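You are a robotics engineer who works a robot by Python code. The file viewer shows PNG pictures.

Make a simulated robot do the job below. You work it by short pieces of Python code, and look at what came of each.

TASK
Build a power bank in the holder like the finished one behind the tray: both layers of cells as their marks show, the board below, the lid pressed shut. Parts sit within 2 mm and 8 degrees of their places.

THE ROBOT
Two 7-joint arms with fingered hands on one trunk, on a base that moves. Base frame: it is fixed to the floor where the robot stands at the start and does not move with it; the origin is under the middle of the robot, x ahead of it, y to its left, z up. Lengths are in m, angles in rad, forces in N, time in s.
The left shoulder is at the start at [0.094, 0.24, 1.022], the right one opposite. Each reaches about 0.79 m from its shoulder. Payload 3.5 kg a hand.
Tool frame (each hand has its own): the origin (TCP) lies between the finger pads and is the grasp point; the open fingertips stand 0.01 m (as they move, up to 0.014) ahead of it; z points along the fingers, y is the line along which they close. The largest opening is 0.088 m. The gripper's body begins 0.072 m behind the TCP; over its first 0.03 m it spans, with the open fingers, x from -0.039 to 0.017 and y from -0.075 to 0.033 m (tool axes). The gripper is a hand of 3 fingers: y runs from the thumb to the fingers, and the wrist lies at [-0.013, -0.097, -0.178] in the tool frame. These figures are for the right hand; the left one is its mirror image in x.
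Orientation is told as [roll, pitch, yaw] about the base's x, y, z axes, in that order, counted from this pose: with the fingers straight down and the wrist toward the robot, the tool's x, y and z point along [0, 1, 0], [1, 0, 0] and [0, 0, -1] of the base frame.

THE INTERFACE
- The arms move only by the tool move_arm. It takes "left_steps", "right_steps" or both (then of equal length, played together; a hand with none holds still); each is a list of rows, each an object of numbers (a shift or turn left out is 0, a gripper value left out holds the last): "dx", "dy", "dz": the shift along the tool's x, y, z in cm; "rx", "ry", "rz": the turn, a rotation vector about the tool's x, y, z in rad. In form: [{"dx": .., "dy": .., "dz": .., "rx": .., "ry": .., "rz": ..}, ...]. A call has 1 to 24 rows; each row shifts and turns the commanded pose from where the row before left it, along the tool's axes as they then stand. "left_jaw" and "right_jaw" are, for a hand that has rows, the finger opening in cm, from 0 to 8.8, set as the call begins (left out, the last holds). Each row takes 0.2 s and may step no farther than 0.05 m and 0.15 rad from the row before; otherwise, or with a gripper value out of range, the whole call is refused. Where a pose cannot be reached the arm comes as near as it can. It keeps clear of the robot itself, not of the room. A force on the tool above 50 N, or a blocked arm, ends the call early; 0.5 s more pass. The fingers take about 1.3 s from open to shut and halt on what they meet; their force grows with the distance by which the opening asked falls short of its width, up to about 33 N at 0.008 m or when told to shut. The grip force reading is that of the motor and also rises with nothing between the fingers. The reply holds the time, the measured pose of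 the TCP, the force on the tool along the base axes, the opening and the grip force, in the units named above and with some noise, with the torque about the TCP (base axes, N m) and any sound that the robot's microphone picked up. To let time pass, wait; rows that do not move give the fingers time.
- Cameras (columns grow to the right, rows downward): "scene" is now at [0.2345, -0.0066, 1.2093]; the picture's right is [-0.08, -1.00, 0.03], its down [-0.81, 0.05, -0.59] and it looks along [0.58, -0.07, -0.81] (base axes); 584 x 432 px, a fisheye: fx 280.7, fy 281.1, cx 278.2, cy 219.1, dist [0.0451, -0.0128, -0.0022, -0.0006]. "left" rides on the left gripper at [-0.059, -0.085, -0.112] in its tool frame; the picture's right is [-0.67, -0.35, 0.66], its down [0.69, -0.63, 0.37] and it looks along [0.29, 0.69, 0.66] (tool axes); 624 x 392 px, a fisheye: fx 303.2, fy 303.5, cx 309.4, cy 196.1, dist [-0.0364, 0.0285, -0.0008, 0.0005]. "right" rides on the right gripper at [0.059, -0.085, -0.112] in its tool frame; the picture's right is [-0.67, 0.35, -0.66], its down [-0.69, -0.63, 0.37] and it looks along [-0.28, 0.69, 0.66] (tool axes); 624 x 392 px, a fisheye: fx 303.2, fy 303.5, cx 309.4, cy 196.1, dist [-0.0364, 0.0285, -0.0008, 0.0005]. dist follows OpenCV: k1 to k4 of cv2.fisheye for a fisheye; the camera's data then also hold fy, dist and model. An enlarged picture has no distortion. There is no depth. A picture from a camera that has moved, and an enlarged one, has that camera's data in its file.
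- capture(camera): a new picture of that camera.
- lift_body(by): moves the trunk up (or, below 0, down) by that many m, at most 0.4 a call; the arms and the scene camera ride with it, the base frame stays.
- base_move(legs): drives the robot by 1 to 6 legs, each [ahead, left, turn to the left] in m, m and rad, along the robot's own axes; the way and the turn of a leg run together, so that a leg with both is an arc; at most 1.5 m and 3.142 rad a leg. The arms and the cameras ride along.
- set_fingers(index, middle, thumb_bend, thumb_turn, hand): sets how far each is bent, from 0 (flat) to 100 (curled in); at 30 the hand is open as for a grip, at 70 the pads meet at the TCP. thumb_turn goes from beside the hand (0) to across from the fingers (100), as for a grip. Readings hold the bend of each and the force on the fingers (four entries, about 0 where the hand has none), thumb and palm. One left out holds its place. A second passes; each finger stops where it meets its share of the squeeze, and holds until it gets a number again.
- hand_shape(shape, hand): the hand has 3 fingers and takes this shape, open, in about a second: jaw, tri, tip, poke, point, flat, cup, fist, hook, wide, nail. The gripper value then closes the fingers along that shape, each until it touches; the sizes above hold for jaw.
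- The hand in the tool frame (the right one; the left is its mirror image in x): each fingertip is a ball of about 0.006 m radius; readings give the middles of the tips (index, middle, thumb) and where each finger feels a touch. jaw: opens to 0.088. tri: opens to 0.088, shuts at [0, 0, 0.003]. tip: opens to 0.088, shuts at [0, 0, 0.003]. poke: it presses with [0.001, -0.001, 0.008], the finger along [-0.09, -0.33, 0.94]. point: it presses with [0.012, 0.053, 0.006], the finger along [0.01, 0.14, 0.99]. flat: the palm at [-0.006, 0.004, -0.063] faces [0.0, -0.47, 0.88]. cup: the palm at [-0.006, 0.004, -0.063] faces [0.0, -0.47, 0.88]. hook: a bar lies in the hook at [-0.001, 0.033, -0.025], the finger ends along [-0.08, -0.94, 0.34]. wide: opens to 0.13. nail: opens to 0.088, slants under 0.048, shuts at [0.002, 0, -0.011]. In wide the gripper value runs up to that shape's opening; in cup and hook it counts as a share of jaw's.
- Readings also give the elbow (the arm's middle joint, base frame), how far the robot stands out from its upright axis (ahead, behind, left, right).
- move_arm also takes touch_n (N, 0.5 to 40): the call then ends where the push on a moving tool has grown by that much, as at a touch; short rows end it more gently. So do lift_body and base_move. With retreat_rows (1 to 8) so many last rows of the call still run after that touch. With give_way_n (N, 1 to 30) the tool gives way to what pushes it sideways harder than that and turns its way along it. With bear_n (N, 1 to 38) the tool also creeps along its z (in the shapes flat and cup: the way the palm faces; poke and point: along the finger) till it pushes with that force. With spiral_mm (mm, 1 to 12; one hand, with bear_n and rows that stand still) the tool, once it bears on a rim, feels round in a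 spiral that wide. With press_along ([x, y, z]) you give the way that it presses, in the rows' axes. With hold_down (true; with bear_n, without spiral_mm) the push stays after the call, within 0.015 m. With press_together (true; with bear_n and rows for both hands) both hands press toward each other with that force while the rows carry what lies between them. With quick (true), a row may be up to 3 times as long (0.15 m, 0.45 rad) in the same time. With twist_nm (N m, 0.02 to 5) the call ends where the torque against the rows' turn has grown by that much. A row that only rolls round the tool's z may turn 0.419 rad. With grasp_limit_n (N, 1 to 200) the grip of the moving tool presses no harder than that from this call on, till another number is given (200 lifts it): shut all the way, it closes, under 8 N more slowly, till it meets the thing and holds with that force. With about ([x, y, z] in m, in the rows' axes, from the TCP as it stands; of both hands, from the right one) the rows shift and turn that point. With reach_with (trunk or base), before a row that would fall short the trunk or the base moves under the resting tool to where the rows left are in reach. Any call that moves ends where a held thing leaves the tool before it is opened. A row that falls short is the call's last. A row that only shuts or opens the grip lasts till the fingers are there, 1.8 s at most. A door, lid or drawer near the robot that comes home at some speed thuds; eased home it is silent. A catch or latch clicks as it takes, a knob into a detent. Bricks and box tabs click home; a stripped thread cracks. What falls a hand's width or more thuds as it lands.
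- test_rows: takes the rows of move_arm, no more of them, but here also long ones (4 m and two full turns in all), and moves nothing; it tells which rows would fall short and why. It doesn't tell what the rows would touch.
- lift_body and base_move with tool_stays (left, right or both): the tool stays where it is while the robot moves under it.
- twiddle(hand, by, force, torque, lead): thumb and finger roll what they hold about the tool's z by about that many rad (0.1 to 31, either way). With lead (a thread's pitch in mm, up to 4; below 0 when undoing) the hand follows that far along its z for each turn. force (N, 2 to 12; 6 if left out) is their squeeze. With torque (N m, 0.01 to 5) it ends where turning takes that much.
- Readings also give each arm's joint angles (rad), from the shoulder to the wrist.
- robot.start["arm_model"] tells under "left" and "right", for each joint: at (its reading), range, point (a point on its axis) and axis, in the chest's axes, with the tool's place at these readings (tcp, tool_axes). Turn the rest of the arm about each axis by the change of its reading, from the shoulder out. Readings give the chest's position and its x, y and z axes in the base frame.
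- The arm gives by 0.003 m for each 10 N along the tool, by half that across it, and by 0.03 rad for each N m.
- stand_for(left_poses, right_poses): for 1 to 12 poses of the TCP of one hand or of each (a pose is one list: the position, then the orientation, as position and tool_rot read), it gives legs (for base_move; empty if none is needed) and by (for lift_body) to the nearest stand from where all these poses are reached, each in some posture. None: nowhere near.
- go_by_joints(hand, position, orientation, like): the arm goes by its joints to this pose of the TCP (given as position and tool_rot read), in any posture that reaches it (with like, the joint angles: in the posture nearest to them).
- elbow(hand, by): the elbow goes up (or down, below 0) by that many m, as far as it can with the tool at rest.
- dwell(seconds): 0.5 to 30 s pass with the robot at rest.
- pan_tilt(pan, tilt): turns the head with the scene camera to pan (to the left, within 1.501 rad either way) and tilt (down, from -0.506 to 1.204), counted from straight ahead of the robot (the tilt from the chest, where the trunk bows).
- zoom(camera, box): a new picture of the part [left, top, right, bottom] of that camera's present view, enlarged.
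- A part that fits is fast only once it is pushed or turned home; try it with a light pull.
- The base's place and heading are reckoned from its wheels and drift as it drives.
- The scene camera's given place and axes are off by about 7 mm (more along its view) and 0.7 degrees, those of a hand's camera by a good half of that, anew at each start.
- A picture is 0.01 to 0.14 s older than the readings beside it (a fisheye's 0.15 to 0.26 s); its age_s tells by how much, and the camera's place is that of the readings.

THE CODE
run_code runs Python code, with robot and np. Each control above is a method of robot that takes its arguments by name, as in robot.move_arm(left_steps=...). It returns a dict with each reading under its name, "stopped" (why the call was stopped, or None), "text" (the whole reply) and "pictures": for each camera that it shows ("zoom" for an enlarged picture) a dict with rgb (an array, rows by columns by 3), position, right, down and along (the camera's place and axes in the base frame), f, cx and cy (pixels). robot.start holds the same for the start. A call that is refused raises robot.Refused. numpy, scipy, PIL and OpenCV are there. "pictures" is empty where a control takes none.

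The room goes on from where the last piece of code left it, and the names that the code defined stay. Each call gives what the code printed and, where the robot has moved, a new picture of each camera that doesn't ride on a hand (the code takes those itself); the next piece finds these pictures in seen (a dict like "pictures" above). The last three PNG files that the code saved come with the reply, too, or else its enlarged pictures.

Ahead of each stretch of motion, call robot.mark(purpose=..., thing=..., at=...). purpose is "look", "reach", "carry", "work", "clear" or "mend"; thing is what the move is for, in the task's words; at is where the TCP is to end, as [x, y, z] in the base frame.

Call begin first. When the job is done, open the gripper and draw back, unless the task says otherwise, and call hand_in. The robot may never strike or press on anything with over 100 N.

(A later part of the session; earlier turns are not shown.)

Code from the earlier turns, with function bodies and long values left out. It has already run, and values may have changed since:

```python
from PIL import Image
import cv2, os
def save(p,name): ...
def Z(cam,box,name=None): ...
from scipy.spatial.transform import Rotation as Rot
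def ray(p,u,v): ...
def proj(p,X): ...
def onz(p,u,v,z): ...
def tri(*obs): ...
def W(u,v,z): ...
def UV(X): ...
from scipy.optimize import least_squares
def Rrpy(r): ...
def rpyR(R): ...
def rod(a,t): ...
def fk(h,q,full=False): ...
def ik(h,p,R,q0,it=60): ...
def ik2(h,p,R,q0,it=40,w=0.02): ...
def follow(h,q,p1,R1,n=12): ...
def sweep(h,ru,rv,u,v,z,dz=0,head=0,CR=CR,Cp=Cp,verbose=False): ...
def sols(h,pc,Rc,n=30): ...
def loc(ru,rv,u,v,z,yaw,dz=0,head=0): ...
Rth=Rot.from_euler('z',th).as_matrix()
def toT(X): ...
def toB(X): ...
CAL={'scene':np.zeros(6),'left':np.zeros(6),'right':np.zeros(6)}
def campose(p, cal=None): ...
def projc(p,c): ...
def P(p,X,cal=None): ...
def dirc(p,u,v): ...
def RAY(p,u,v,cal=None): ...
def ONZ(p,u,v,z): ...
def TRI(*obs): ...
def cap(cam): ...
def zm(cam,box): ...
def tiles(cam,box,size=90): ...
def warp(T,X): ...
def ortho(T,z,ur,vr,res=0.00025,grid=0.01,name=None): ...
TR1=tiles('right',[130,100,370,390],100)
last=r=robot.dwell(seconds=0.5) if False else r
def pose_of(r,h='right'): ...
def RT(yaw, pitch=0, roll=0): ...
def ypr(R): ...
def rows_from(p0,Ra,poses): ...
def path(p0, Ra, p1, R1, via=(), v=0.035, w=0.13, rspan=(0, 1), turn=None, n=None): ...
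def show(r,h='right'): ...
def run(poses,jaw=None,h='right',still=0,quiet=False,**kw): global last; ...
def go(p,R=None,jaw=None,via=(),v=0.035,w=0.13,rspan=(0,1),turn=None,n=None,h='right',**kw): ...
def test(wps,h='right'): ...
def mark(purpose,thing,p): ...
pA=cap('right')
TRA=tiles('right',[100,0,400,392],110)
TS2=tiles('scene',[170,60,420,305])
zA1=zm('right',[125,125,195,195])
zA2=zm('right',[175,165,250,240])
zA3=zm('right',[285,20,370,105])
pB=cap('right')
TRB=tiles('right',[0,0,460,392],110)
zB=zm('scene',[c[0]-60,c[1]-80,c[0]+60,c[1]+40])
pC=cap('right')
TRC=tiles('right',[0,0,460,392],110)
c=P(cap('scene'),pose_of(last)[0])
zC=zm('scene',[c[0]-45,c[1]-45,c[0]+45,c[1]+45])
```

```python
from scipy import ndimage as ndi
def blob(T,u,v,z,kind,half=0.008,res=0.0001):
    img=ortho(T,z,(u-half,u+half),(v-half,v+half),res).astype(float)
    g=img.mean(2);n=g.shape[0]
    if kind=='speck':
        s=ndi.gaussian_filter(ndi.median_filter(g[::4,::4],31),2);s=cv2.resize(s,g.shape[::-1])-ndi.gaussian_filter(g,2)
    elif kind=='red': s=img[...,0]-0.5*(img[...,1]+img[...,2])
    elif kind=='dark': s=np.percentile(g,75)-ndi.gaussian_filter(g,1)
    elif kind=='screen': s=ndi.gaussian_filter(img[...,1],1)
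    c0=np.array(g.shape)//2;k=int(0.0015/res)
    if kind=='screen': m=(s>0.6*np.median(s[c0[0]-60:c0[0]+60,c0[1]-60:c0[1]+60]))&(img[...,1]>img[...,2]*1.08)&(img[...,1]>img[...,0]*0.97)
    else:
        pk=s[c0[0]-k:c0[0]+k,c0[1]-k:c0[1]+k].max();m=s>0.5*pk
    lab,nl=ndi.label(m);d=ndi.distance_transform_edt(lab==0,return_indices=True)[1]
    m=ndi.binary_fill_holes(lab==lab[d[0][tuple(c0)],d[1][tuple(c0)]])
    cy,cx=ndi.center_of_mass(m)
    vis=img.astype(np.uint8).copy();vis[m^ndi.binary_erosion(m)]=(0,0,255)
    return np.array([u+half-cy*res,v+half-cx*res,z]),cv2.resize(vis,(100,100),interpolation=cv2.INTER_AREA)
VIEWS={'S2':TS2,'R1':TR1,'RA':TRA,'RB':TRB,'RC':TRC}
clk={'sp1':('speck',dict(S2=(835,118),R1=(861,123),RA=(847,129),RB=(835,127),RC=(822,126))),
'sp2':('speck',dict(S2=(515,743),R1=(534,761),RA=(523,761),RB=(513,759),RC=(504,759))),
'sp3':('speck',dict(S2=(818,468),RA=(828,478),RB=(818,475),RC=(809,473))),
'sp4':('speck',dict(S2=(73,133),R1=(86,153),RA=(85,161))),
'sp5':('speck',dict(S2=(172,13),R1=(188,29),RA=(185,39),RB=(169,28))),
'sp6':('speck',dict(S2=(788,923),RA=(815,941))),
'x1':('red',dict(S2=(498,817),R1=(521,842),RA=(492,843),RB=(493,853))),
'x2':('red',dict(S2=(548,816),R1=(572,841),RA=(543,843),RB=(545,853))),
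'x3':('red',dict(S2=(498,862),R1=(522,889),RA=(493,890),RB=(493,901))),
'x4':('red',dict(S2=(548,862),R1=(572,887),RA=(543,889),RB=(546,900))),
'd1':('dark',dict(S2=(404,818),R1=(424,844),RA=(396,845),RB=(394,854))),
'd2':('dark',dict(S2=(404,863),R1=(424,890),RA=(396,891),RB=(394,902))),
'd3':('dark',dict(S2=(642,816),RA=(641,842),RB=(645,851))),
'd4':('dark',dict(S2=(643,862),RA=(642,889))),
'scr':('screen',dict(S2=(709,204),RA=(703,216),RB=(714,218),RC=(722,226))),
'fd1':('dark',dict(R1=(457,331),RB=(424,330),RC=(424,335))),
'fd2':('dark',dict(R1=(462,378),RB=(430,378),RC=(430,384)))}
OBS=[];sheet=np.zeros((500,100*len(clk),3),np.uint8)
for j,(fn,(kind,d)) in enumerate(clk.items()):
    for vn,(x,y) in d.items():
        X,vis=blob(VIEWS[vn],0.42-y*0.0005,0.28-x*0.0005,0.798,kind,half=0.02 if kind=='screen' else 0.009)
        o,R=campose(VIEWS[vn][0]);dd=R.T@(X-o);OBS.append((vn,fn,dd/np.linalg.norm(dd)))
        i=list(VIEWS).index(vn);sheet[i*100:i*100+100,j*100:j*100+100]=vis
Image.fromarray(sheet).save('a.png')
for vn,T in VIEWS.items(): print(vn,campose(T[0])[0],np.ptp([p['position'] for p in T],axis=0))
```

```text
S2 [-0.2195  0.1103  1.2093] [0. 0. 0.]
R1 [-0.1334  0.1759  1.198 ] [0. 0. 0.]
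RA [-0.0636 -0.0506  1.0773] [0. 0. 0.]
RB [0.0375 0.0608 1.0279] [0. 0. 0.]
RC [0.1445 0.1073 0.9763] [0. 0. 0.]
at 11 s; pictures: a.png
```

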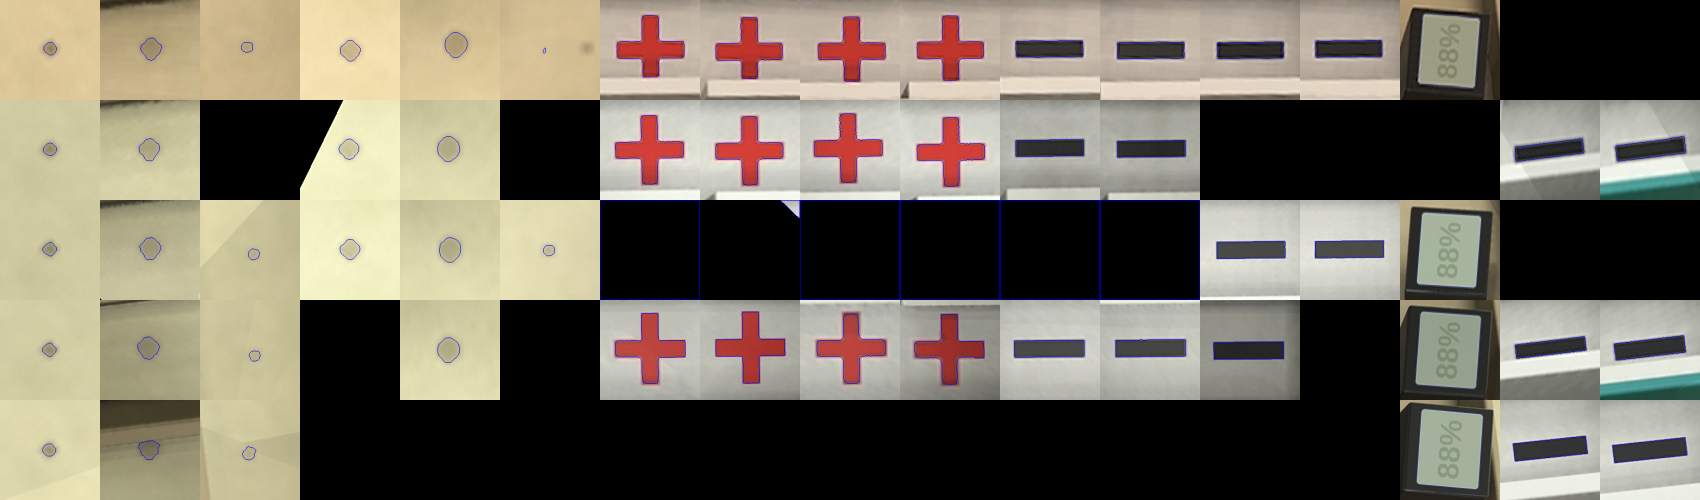

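```python
VIEWS['RA']=TRA+[pA]
clk['sp6'][1]['S2']=(801,922)
OBS=[]
for j,(fn,(kind,d)) in enumerate(clk.items()):
    for vn,(x,y) in d.items():
        X,vis=blob(VIEWS[vn],0.42-y*0.0005,0.28-x*0.0005,0.798,kind,half=0.02 if kind=='screen' else 0.009)
        o,R=campose(VIEWS[vn][0],np.zeros(6));dd=R.T@(X-o)
        sg=0.0003
        if vn=='RA' and fn in('x1','x2','x3','x4','d1','d2'): sg=0.0012
        if fn in('sp2','sp3','sp6'): sg=0.0006
        OBS.append((vn,fn,dd/np.linalg.norm(dd),sg))
def BA(OBS,VIEWS,verbose=True,extra=None):
    vn=sorted({o[0] for o in OBS});fn=sorted({o[1] for o in OBS})
    X0=[]
    for f in fn:
        A=np.zeros((3,3));b=np.zeros(3)
        for v_,f_,d,s in OBS:
            if f_==f:
                o,R=campose(VIEWS[v_][0],CAL[VIEWS[v_][0]['cam']]);d=R@d;M=np.eye(3)-np.outer(d,d);A+=M;b+=M@o
        X0.append(np.linalg.solve(A,b))
    x0=np.r_[CAL['scene'],CAL['right'],np.zeros(6*len(vn)),np.ravel(X0)]
    def unpack(x): return {'scene':x[:6],'right':x[6:12]},dict(zip(vn,x[12:12+6*len(vn)].reshape(-1,6))),dict(zip(fn,x[12+6*len(vn):].reshape(-1,3)))
    def res(x):
        c,a,X=unpack(x);out=[];PO={}
        for v_ in vn:
            p=VIEWS[v_][0];o,R=campose(p,c[p['cam']]);PO[v_]=(o+a[v_][:3],Rot.from_rotvec(a[v_][3:]).as_matrix()@R)
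        for v_,f_,d,s in OBS:
            o,R=PO[v_];e=R.T@(X[f_]-o);out.append(np.cross(e/np.linalg.norm(e),d)/s)
        out+=[c['scene']/np.r_[[.006]*3,[.01]*3],c['right']/np.r_[[.003]*3,[.006]*3]]
        out+=[a[v_]/np.r_[[.0003]*3,[.001]*3] for v_ in vn]
        for grp in ('sp','xd'):
            zs=np.array([X[f][2] for f in fn if (f[:2]=='sp' if grp=='sp' else f[0] in 'xd' and len(f)==2)]);out.append((zs-zs.mean())/0.0001)
        if extra: out.append(extra(c,a,X))
        return np.concatenate(out)
    s=least_squares(res,x0,x_scale=0.001,loss='soft_l1',f_scale=2)
    c,a,X=unpack(s.x);C=np.linalg.inv(s.jac.T@s.jac);sd=np.sqrt(np.diag(C))
    if verbose:
        print('cost',s.cost,len(s.fun));print('scene',c['scene']*1e3,sd[:6]*1e3);print('right',c['right']*1e3,sd[6:12]*1e3)
        for k in a: print(k,(a[k]*1e3).round(2))
        for k,e in zip(X,sd[12+6*len(vn):].reshape(-1,3)): print(k,(X[k]*1e3).round(2),(e*1e3).round(2))
        e=np.linalg.norm(s.fun[:3*len(OBS)].reshape(-1,3),axis=1);print([(o[0],o[1],round(float(x),1)) for o,x in zip(OBS,e) if x>2])
    return c,a,X
c,a,FX=BA(OBS,VIEWS)
```

```text
cost 34.62693095981495 242
scene [ 1.476  -0.2096 -7.0421 -0.489  -1.8483 -9.3798] [0.9963 1.9785 2.6826 1.5462 1.7769 2.1951]
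right [ 1.6648 -3.1669  4.5948 14.9562 -5.0611  3.4898] [2.1186 1.245  2.1526 1.535  1.2222 1.7737]
R1 [ 0.06  0.23 -0.26  0.82  1.94  0.55]
RA [ 0.27 -0.31  0.09 -0.35 -1.37 -0.91]
RB [-0.61  0.37  0.3   0.01  2.17 -0.89]
RC [ 0.13 -0.28 -0.14 -1.86 -1.08  1.63]
S2 [-0.01 -0.    0.01 -0.03  0.01  0.08]
d1 [  1.92  78.28 812.98] [0.49 0.55 3.21]
d2 [-20.29  77.83 812.97] [0.49 0.58 3.21]
d3 [  4.02 -38.45 812.92] [0.4  0.44 3.21]
d4 [-18.21 -38.88 812.98] [0.41 0.47 3.21]
fd1 [243.81  66.02 818.  ] [0.78 0.56 3.24]
fd2 [221.77  63.17 817.7 ] [0.7  0.53 3.23]
scr [292.45 -64.56 821.13] [0.74 0.62 3.21]
sp1 [ 363.53 -137.2   800.87] [0.93 0.81 3.22]
sp2 [ 46.99  21.44 800.88] [0.45 0.46 3.22]
sp3 [ 187.66 -129.64  800.84] [0.56 0.52 3.22]
sp4 [350.27 246.48 800.88] [1.32 0.89 3.22]
sp5 [412.29 196.38 800.91] [1.37 0.91 3.22]
sp6 [ -41.68 -123.73  800.87] [0.48 0.51 3.22]
x1 [  2.89  32.03 813.03] [0.44 0.5  3.21]
x2 [  3.26   7.83 813.07] [0.42 0.48 3.21]
x3 [-19.42  31.67 813.04] [0.44 0.52 3.21]
x4 [-18.85   7.38 812.98] [0.42 0.5  3.21]
[('RC', 'sp2', 2.1)]
at 11 s; pictures: none, as the robot has not moved
```

```python
CAL['scene']=c['scene'].copy();CAL['right']=c['right'].copy()
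def tipsT(r,h='right'):
    p,R=pose_of(r,h);return np.array(r[h+'_fingertips'])@R.T+p
def draw_ball(img,p,X,rad=0.006,col=(255,255,0)):
    o,R=campose(p);d=X-o;L=np.linalg.norm(d);d/=L;a=np.cross(d,[0,0,1.]);a/=np.linalg.norm(a);b=np.cross(d,a)
    t=np.linspace(0,2*np.pi,60)[:,None];pts=P(p,X+rad/np.sqrt(1-(rad/L)**2)*(np.cos(t)*a+np.sin(t)*b))
    cv2.polylines(img,[(pts*16).astype(np.int32)],True,col,1,cv2.LINE_AA,4)
def zat(cam,X,size=70):
    p=cap(cam);c=P(p,X);W_,H_=(584,432) if cam=='scene' else (624,392)
    x=min(max(c[0]-size/2,0),W_-size);y=min(max(c[1]-size/2,0),H_-size)
    return zm(cam,[x,y,x+size,y+size])
zt=zat('right',tipsT(last).mean(0),100);im=zt['rgb'].copy()
for X in tipsT(last): draw_ball(im,zt,X)
Image.fromarray(im).resize((1000,1000),Image.BICUBIC).save('a.png')
zs=zat('scene',tipsT(last).mean(0),50);im=zs['rgb'].copy()
for X in tipsT(last): draw_ball(im,zs,X)
Image.fromarray(im).resize((1000,1000),Image.BICUBIC).save('b.png')
```

```text
at 11 s; pictures: a.png, b.png
```

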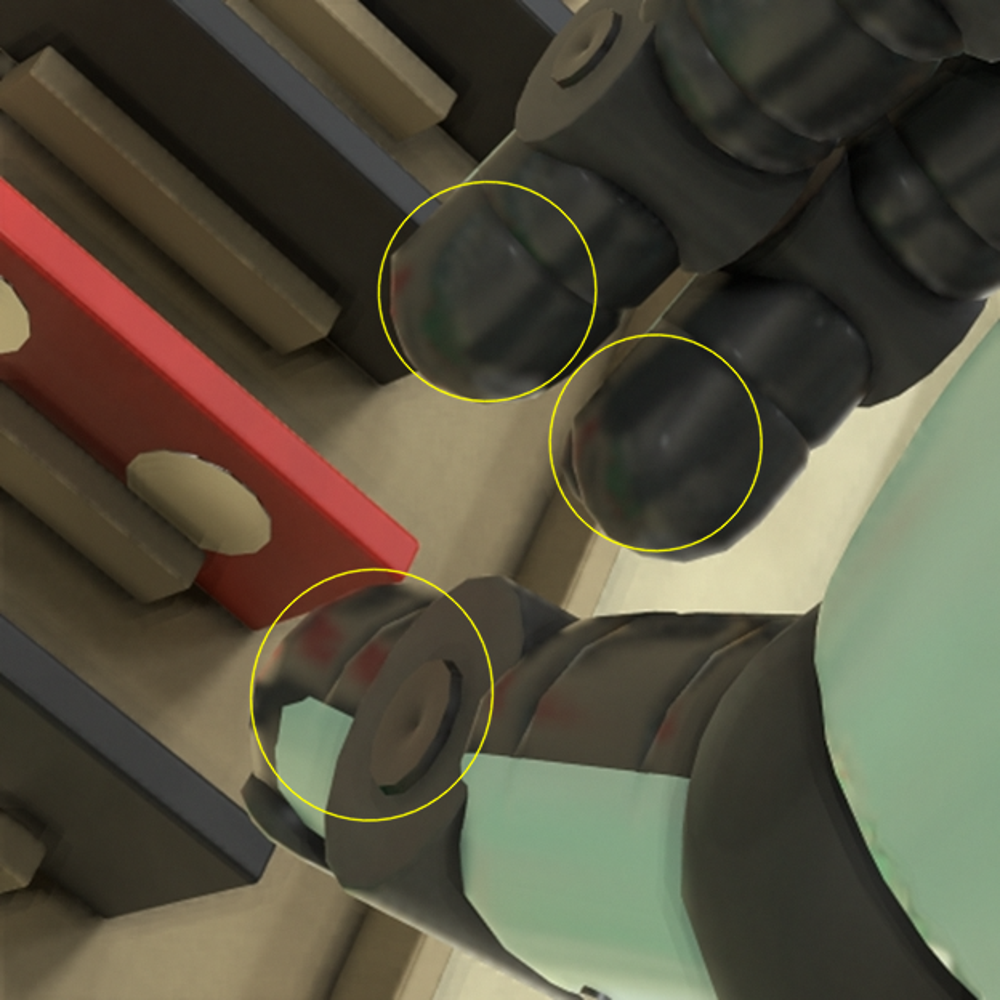

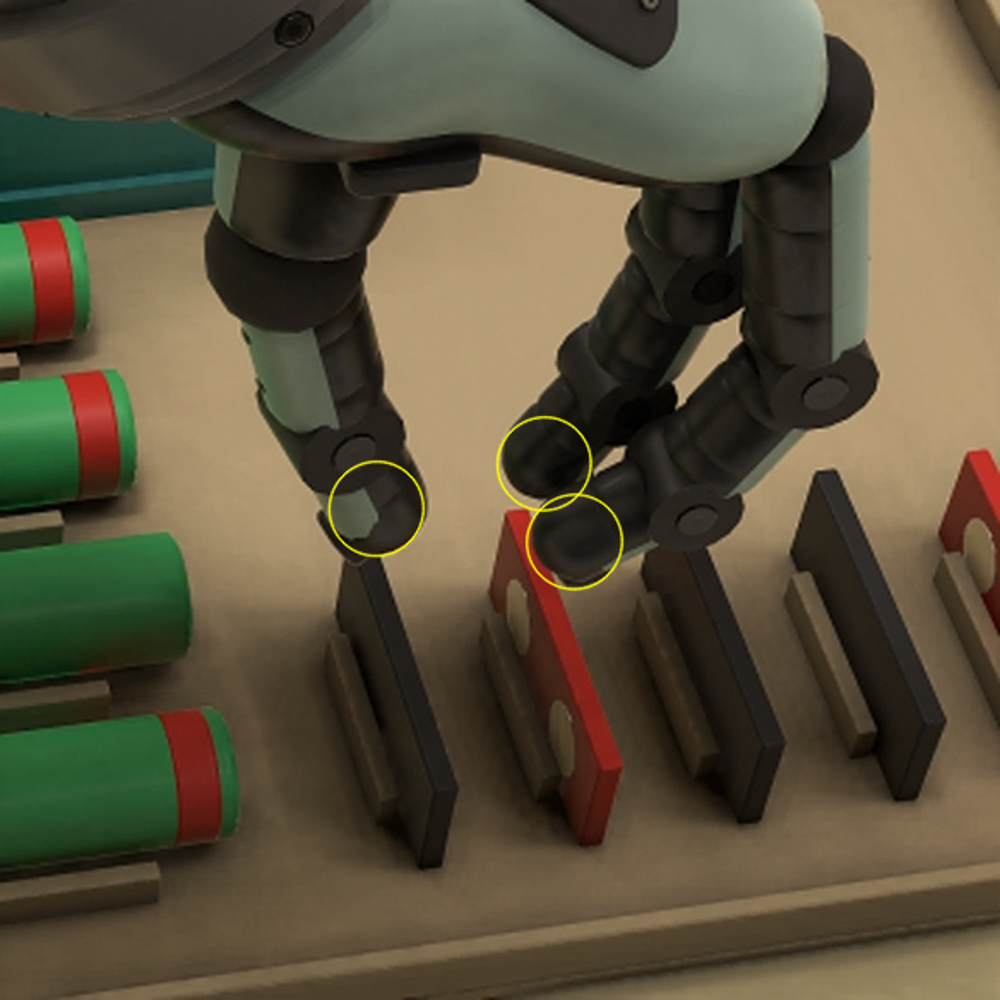

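```python
TIP=tipsT(last)
tipobs=[(zt,TIP[0],dirc(zt,497*.624,294*.624),.004),(zt,TIP[1],dirc(zt,672*.624,453*.624),.004),(zt,TIP[2],dirc(zt,376*.624,700*.624),.006),
        (zs,TIP[0],dirc(zs,547*.584,453*.584),.002),(zs,TIP[1],dirc(zs,577*.584,535*.584),.002),(zs,TIP[2],dirc(zs,377*.584,504*.584),.002)]
def extra(c,a,X):
    out=[]
    for p,Y,d,s in tipobs:
        o,R=campose(p,c[p['cam']]);e=R.T@(Y-o);out.append(np.cross(e/np.linalg.norm(e),d)/s)
    return np.concatenate(out)
c,a,FX=BA(OBS,VIEWS,extra=extra)
CAL['scene']=c['scene'].copy();CAL['right']=c['right'].copy()
for vn in a:
    for p in VIEWS[vn]: p['adj']=a[vn]
for p in (zA1,zA2,zA3): p['adj']=a['RA']
print(extra(c,a,FX).round(1))
def persp(T,X,half,name=None,n=900,up=None):
    # a virtual pinhole picture from the tiles' viewpoint, centred on X
    o,R=campose(T[0]);d=np.array(X)-o;L=np.linalg.norm(d);d/=L
    upv=np.array([0,0,1.]) if up is None else np.array(up,float)
    rt=np.cross(d,upv);rt/=np.linalg.norm(rt);dn=np.cross(d,rt);f=n/2/half*L
    g=(np.arange(n)-n/2)/f;XX=o+d+g[None,:,None]*rt+g[:,None,None]*dn
    q=dict(rgb=warp(T,XX),cam='virt',position=toB(o),right=Rth@rt,down=Rth@dn,along=Rth@d,f=f,cx=n/2,cy=n/2)
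    if name: save(q,name)
    return q
CAL['virt']=np.zeros(6)
vA=persp(VIEWS['RA'],[0.098,-0.04,0.81],0.07,'a.png',1100,up=[1,0,0])
vC=persp(VIEWS['RC'],[0.098,-0.03,0.81],0.06,'b.png',1100,up=[1,0,0])
vB=persp(VIEWS['RB'],[0.098,-0.035,0.81],0.065,'c.png',1100,up=[1,0,0])
```

```text
cost 35.914578282589346 260
scene [ 1.2191  0.2514 -6.2165 -0.692  -1.7038 -9.0492] [0.877  0.7085 1.1226 1.4441 1.6394 2.1286]
right [ 0.9979 -3.1195  5.2275 14.8441 -4.8793  3.7512] [0.4136 0.4246 0.7669 1.512  1.1853 1.6947]
R1 [ 0.09  0.19 -0.27  0.7   1.97  0.45]
RA [ 0.24 -0.43  0.08 -0.47 -1.31 -1.02]
RB [-0.69  0.39  0.28  0.04  2.26 -0.98]
RC [ 0.12 -0.14 -0.15 -1.6  -1.16  1.65]
S2 [ 0.03 -0.03  0.05 -0.18 -0.27  0.04]
d1 [  2.14  78.37 812.04] [0.41 0.47 0.69]
d2 [-20.07  77.93 812.04] [0.41 0.5  0.69]
d3 [  4.2  -38.38 811.99] [0.35 0.39 0.69]
d4 [-18.04 -38.8  812.05] [0.36 0.41 0.69]
fd1 [244.06  66.   817.11] [0.69 0.51 0.79]
fd2 [222.01  63.16 816.81] [0.61 0.49 0.75]
scr [292.67 -64.62 820.21] [0.67 0.59 0.7 ]
sp1 [ 363.77 -137.32  799.93] [0.85 0.79 0.71]
sp2 [ 47.2   21.49 799.95] [0.37 0.4  0.7 ]
sp3 [ 187.84 -129.67  799.91] [0.52 0.51 0.71]
sp4 [350.63 246.46 799.95] [1.17 0.82 0.71]
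sp5 [412.66 196.33 799.98] [1.21 0.85 0.71]
sp6 [ -41.54 -123.66  799.94] [0.45 0.48 0.71]
x1 [  3.09  32.1  812.09] [0.37 0.43 0.69]
x2 [  3.46   7.91 812.13] [0.36 0.41 0.69]
x3 [-19.22  31.75 812.1 ] [0.37 0.45 0.69]
x4 [-18.66   7.46 812.05] [0.36 0.43 0.69]
[]
[-0.3 -0.1 -0.  -0.9  0.5 -0.1 -0.3 -0.4  0.1  0.6  0.2 -0.1  0.1  0.1 -0.  -0.1 -0.1  0. ]
at 11 s; pictures: a.png, b.png, c.png
```

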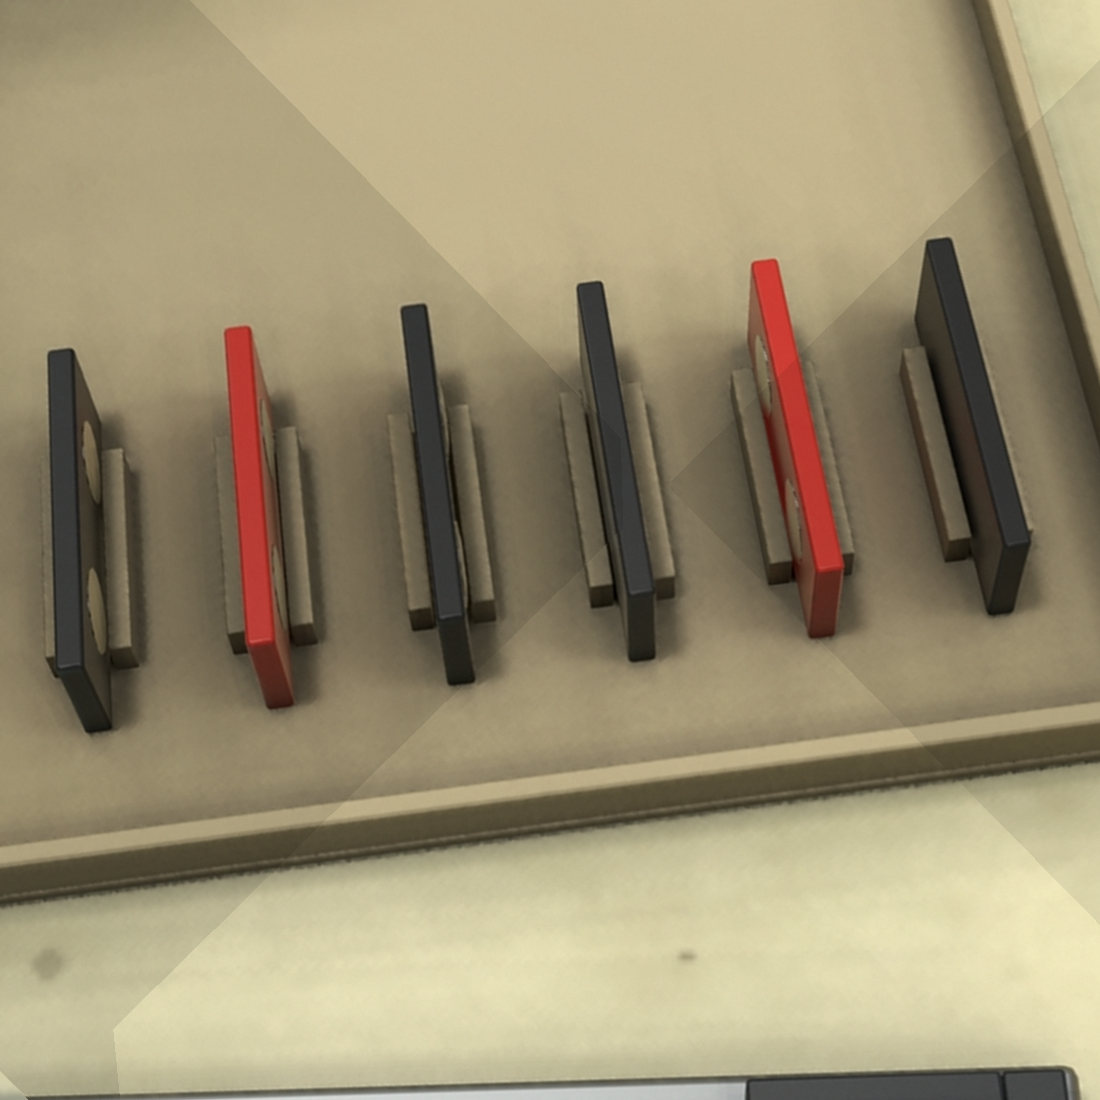

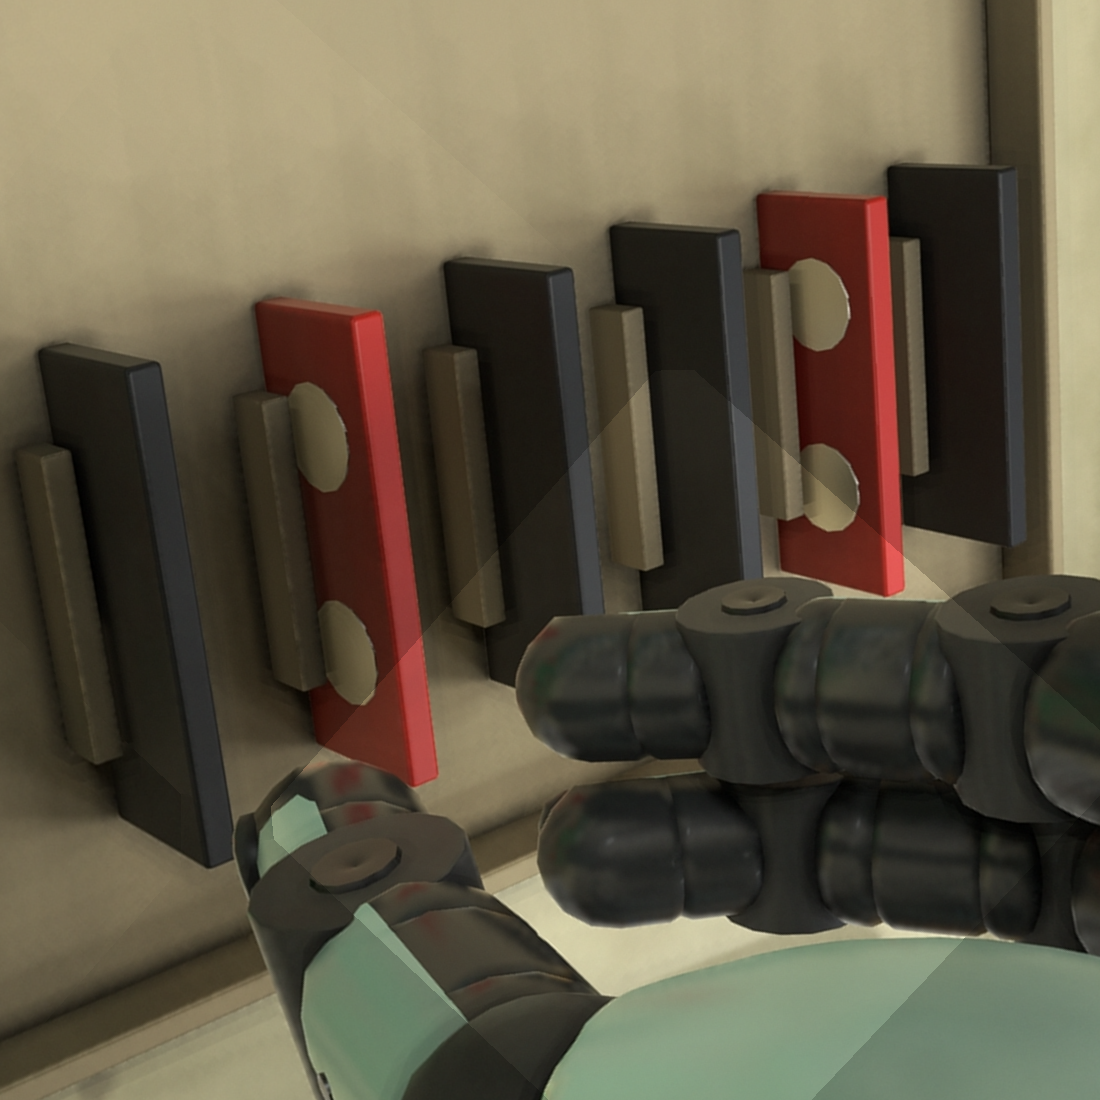

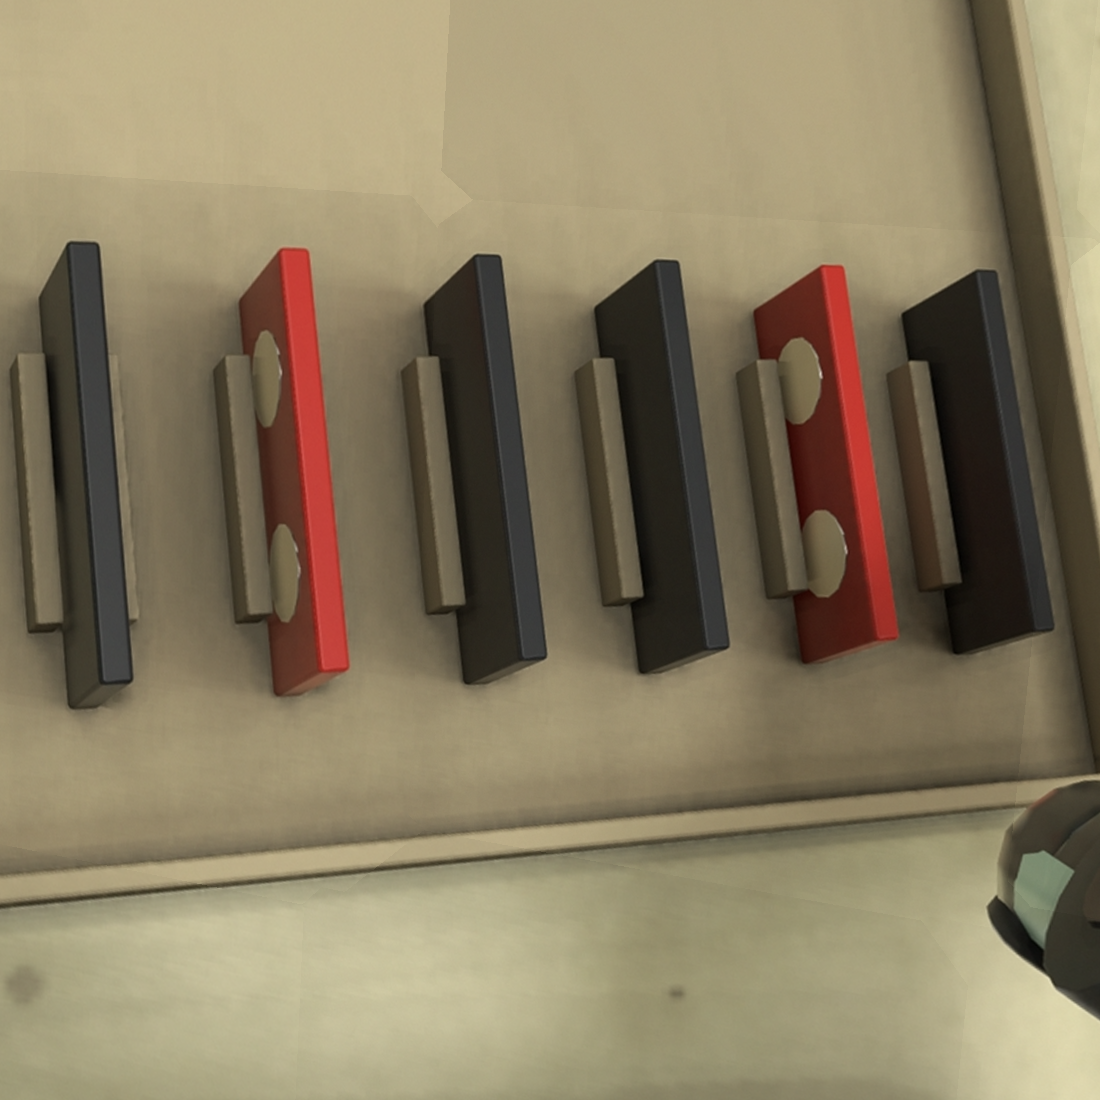

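```python
pa=[((61,350),(68,667)),((238,327),(260,642)),((414,306),(452,615)),((590,283),(641,593)),((765,261),(828,568)),((939,239),(1017,542))]
pb=[((84,243),(118,681)),((295,250),(334,669)),((488,256),(534,657)),((667,261),(717,647)),((833,266),(888,638)),((986,271),(1043,629))]
pc=[((147,364),(219,865)),((370,314),(426,783)),((562,268),None),((730,231),None),((877,199),(896,594)),((1008,168),(1019,544))]
PL=[]
for i in range(6):
    e=[]
    for k in range(2):
        ob=[(vA,*pa[i][k]),(vB,*pb[i][k])]+([(vC,*pc[i][k])] if pc[i][k] else [])
        X,er=TRI(*ob);e.append(X)
    d=e[0]-e[1];PL.append(((e[0]+e[1])/2,np.degrees(np.arctan2(d[1],d[0]))))
    print(i+1,(PL[-1][0]*1e3).round(2),round(np.linalg.norm(d)*1e3,2),round(PL[-1][1],2),er)
print(TRI((vA,87,732),(vB,69,708),(vC,119,817)))
print(ONZ(vB,103,682,0.821)-ONZ(vB,133,680,0.821))
hB=persp(VIEWS['RB'],[-0.008,0.05,0.815],0.055,'a.png',1100,up=[1,0,0])
hS=persp(VIEWS['S2'],[-0.008,0.05,0.815],0.055,'b.png',1100,up=[1,0,0])
hR=persp(VIEWS['R1'],[-0.008,0.05,0.815],0.055,'c.png',1100,up=[1,0,0])
```

```text
1 [100.19  20.21 820.68] 47.01 6.75 [0.06, 0.31, 0.37]
2 [103.04  -2.74 820.83] 46.99 6.84 [0.08, 0.13, 0.1]
3 [106.13 -25.72 820.57] 46.78 7.05 [0.07, 0.07]
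4 [108.95 -48.61 820.49] 46.85 7.02 [0.06, 0.06]
5 [111.67 -71.38 820.81] 46.97 6.75 [0.12, 0.12, 0.01]
6 [114.64 -94.27 820.71] 46.93 6.72 [0.07, 0.1, 0.05]
(array([0.0767, 0.0189, 0.8031]), [0.2, 0.04, 0.23])
[-0.0004  0.003   0.    ]
at 11 s; pictures: a.png, b.png, c.png
```

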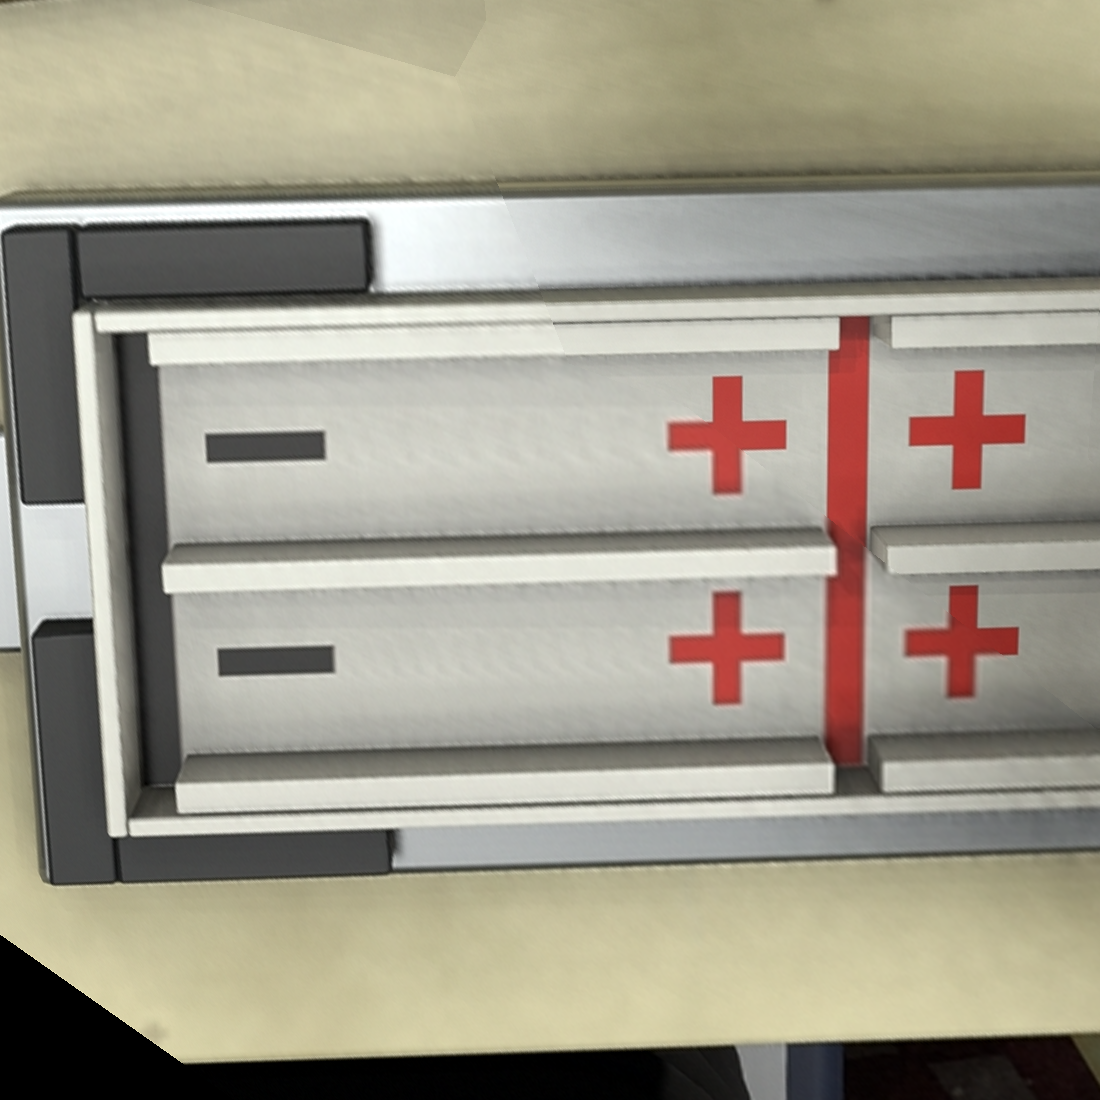

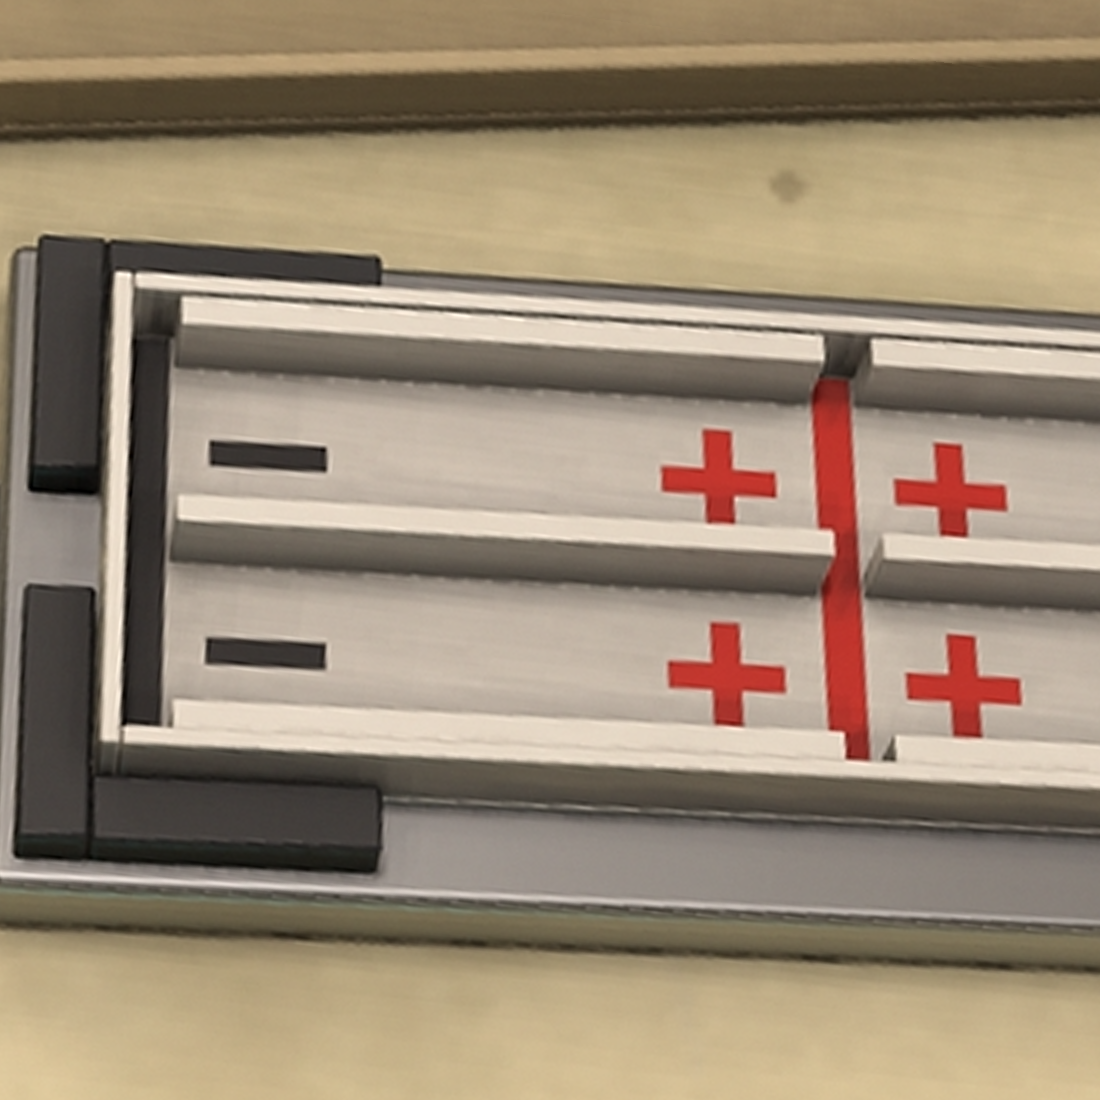

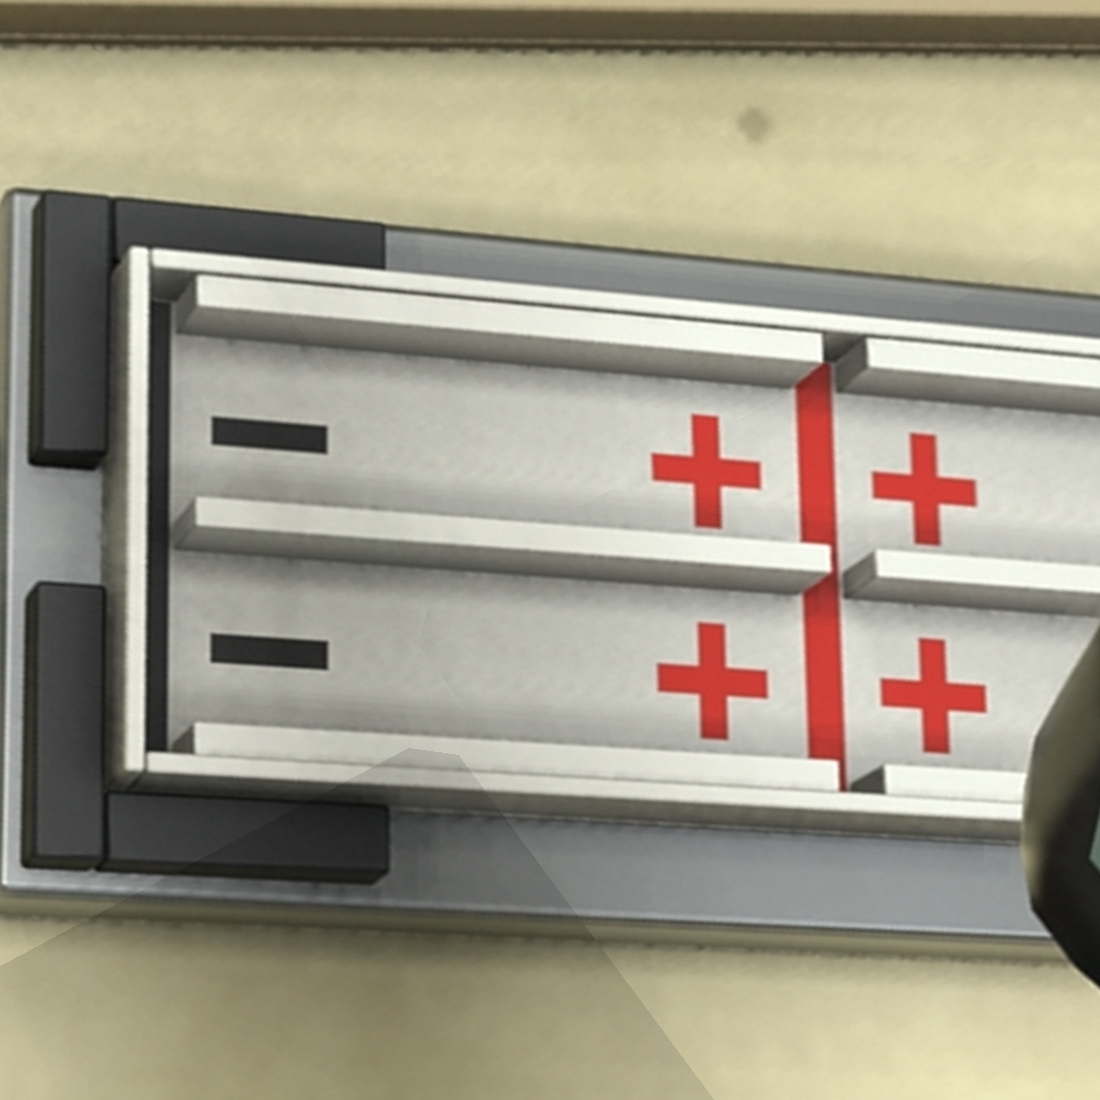

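```python
F={'outFL':((75,312),(114,271),(131,247)),'outNL':((110,835),(101,741),(125,768)),'inFL':((97,331),(134,287),(151,267)),'inNL':((129,819),(123,727),(147,752)),
'ribL_f':((163,564),(177,495),(196,497)),'ribL_n':((165,592),(175,520),(195,526)),'ribR_f':((836,547),(833,529),(830,545)),'ribR_n':((836,574),(834,555),(831,574)),
'rib2_f':((887,545),(883,534),(875,551)),'rib2_n':((887,572),(884,559),(877,579)),'farrib_n':((150,364),(182,324),(197,306)),'nearrib_f':((177,785),(174,701),(195,723)),
'blockF':((370,219),(381,257),(385,226)),'blockN':((391,873),(381,847),(389,868))}
cen=np.mean([FX[k] for k in('x1','x2','x3','x4')],0)
dd=(FX['d1']+FX['d2']-FX['d3']-FX['d4']);cyaw=np.arctan2(-dd[0],dd[1]);print(cen,np.degrees(cyaw))
Rc=Rot.from_euler('z',cyaw).as_matrix()
def toC(X): return (np.array(X)-[cen[0],cen[1],0])@Rc
def frC(a,b,z): return np.array([a,b,z])@Rc.T+[cen[0],cen[1],0]
for k,(b,s,r_) in F.items():
    X,e=TRI((hB,*b),(hS,*s),(hR,*r_));print(k,(toC(X)*1e3).round(2),e)
for k in('x1','x2','x3','x4','d1','d2','d3','d4'):print(k,(toC(FX[k])*1e3).round(2))
gB=persp(VIEWS['RB'],[-0.008,-0.05,0.815],0.055,'a.png',1100,up=[1,0,0])
gS=persp(VIEWS['S2'],[-0.008,-0.05,0.815],0.055,'b.png',1100,up=[1,0,0])
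gA=persp(VIEWS['RA'],[-0.008,-0.05,0.815],0.055,'c.png',1100,up=[1,0,0])
```

```text
[-0.0078  0.0198  0.8121] 1.0038961511720736
outFL [ 25.91  74.69 821.24] [0.08, 0.11, 0.04]
outNL [-26.1   74.63 821.28] [0.03, 0.04, 0.07]
inFL [ 24.07  72.7  821.36] [0.05, 0.1, 0.09]
inNL [-24.48  72.6  821.31] [0.04, 0.09, 0.1]
ribL_f [  1.23  67.9  820.59] [0.0, 0.03, 0.03]
ribL_n [ -1.6   67.95 820.51] [0.08, 0.12, 0.06]
ribR_f [  1.32   2.45 820.92] [0.01, 0.05, 0.04]
ribR_n [ -1.52   2.36 820.6 ] [0.05, 0.11, 0.14]
rib2_f [  1.27  -2.69 820.44] [0.04, 0.04, 0.06]
rib2_n [ -1.54  -2.76 820.3 ] [0.07, 0.11, 0.18]
farrib_n [ 20.71  67.91 820.57] [0.1, 0.08, 0.02]
nearrib_f [-21.24  67.8  820.75] [0.04, 0.06, 0.09]
blockF [ 33.47  47.07 814.68] [0.1, 0.18, 0.18]
blockN [-33.17  47.26 815.6 ] [0.09, 0.07, 0.15]
x1 [ 11.14  12.11 812.09]
x2 [ 11.08 -12.1  812.13]
x3 [-11.18  12.15 812.1 ]
x4 [-11.04 -12.16 812.05]
d1 [ 11.    58.38 812.04]
d2 [-11.22  58.33 812.04]
d3 [ 11.01 -58.39 811.99]
d4 [-11.23 -58.42 812.05]
at 11 s; pictures: a.png, b.png, c.png
```

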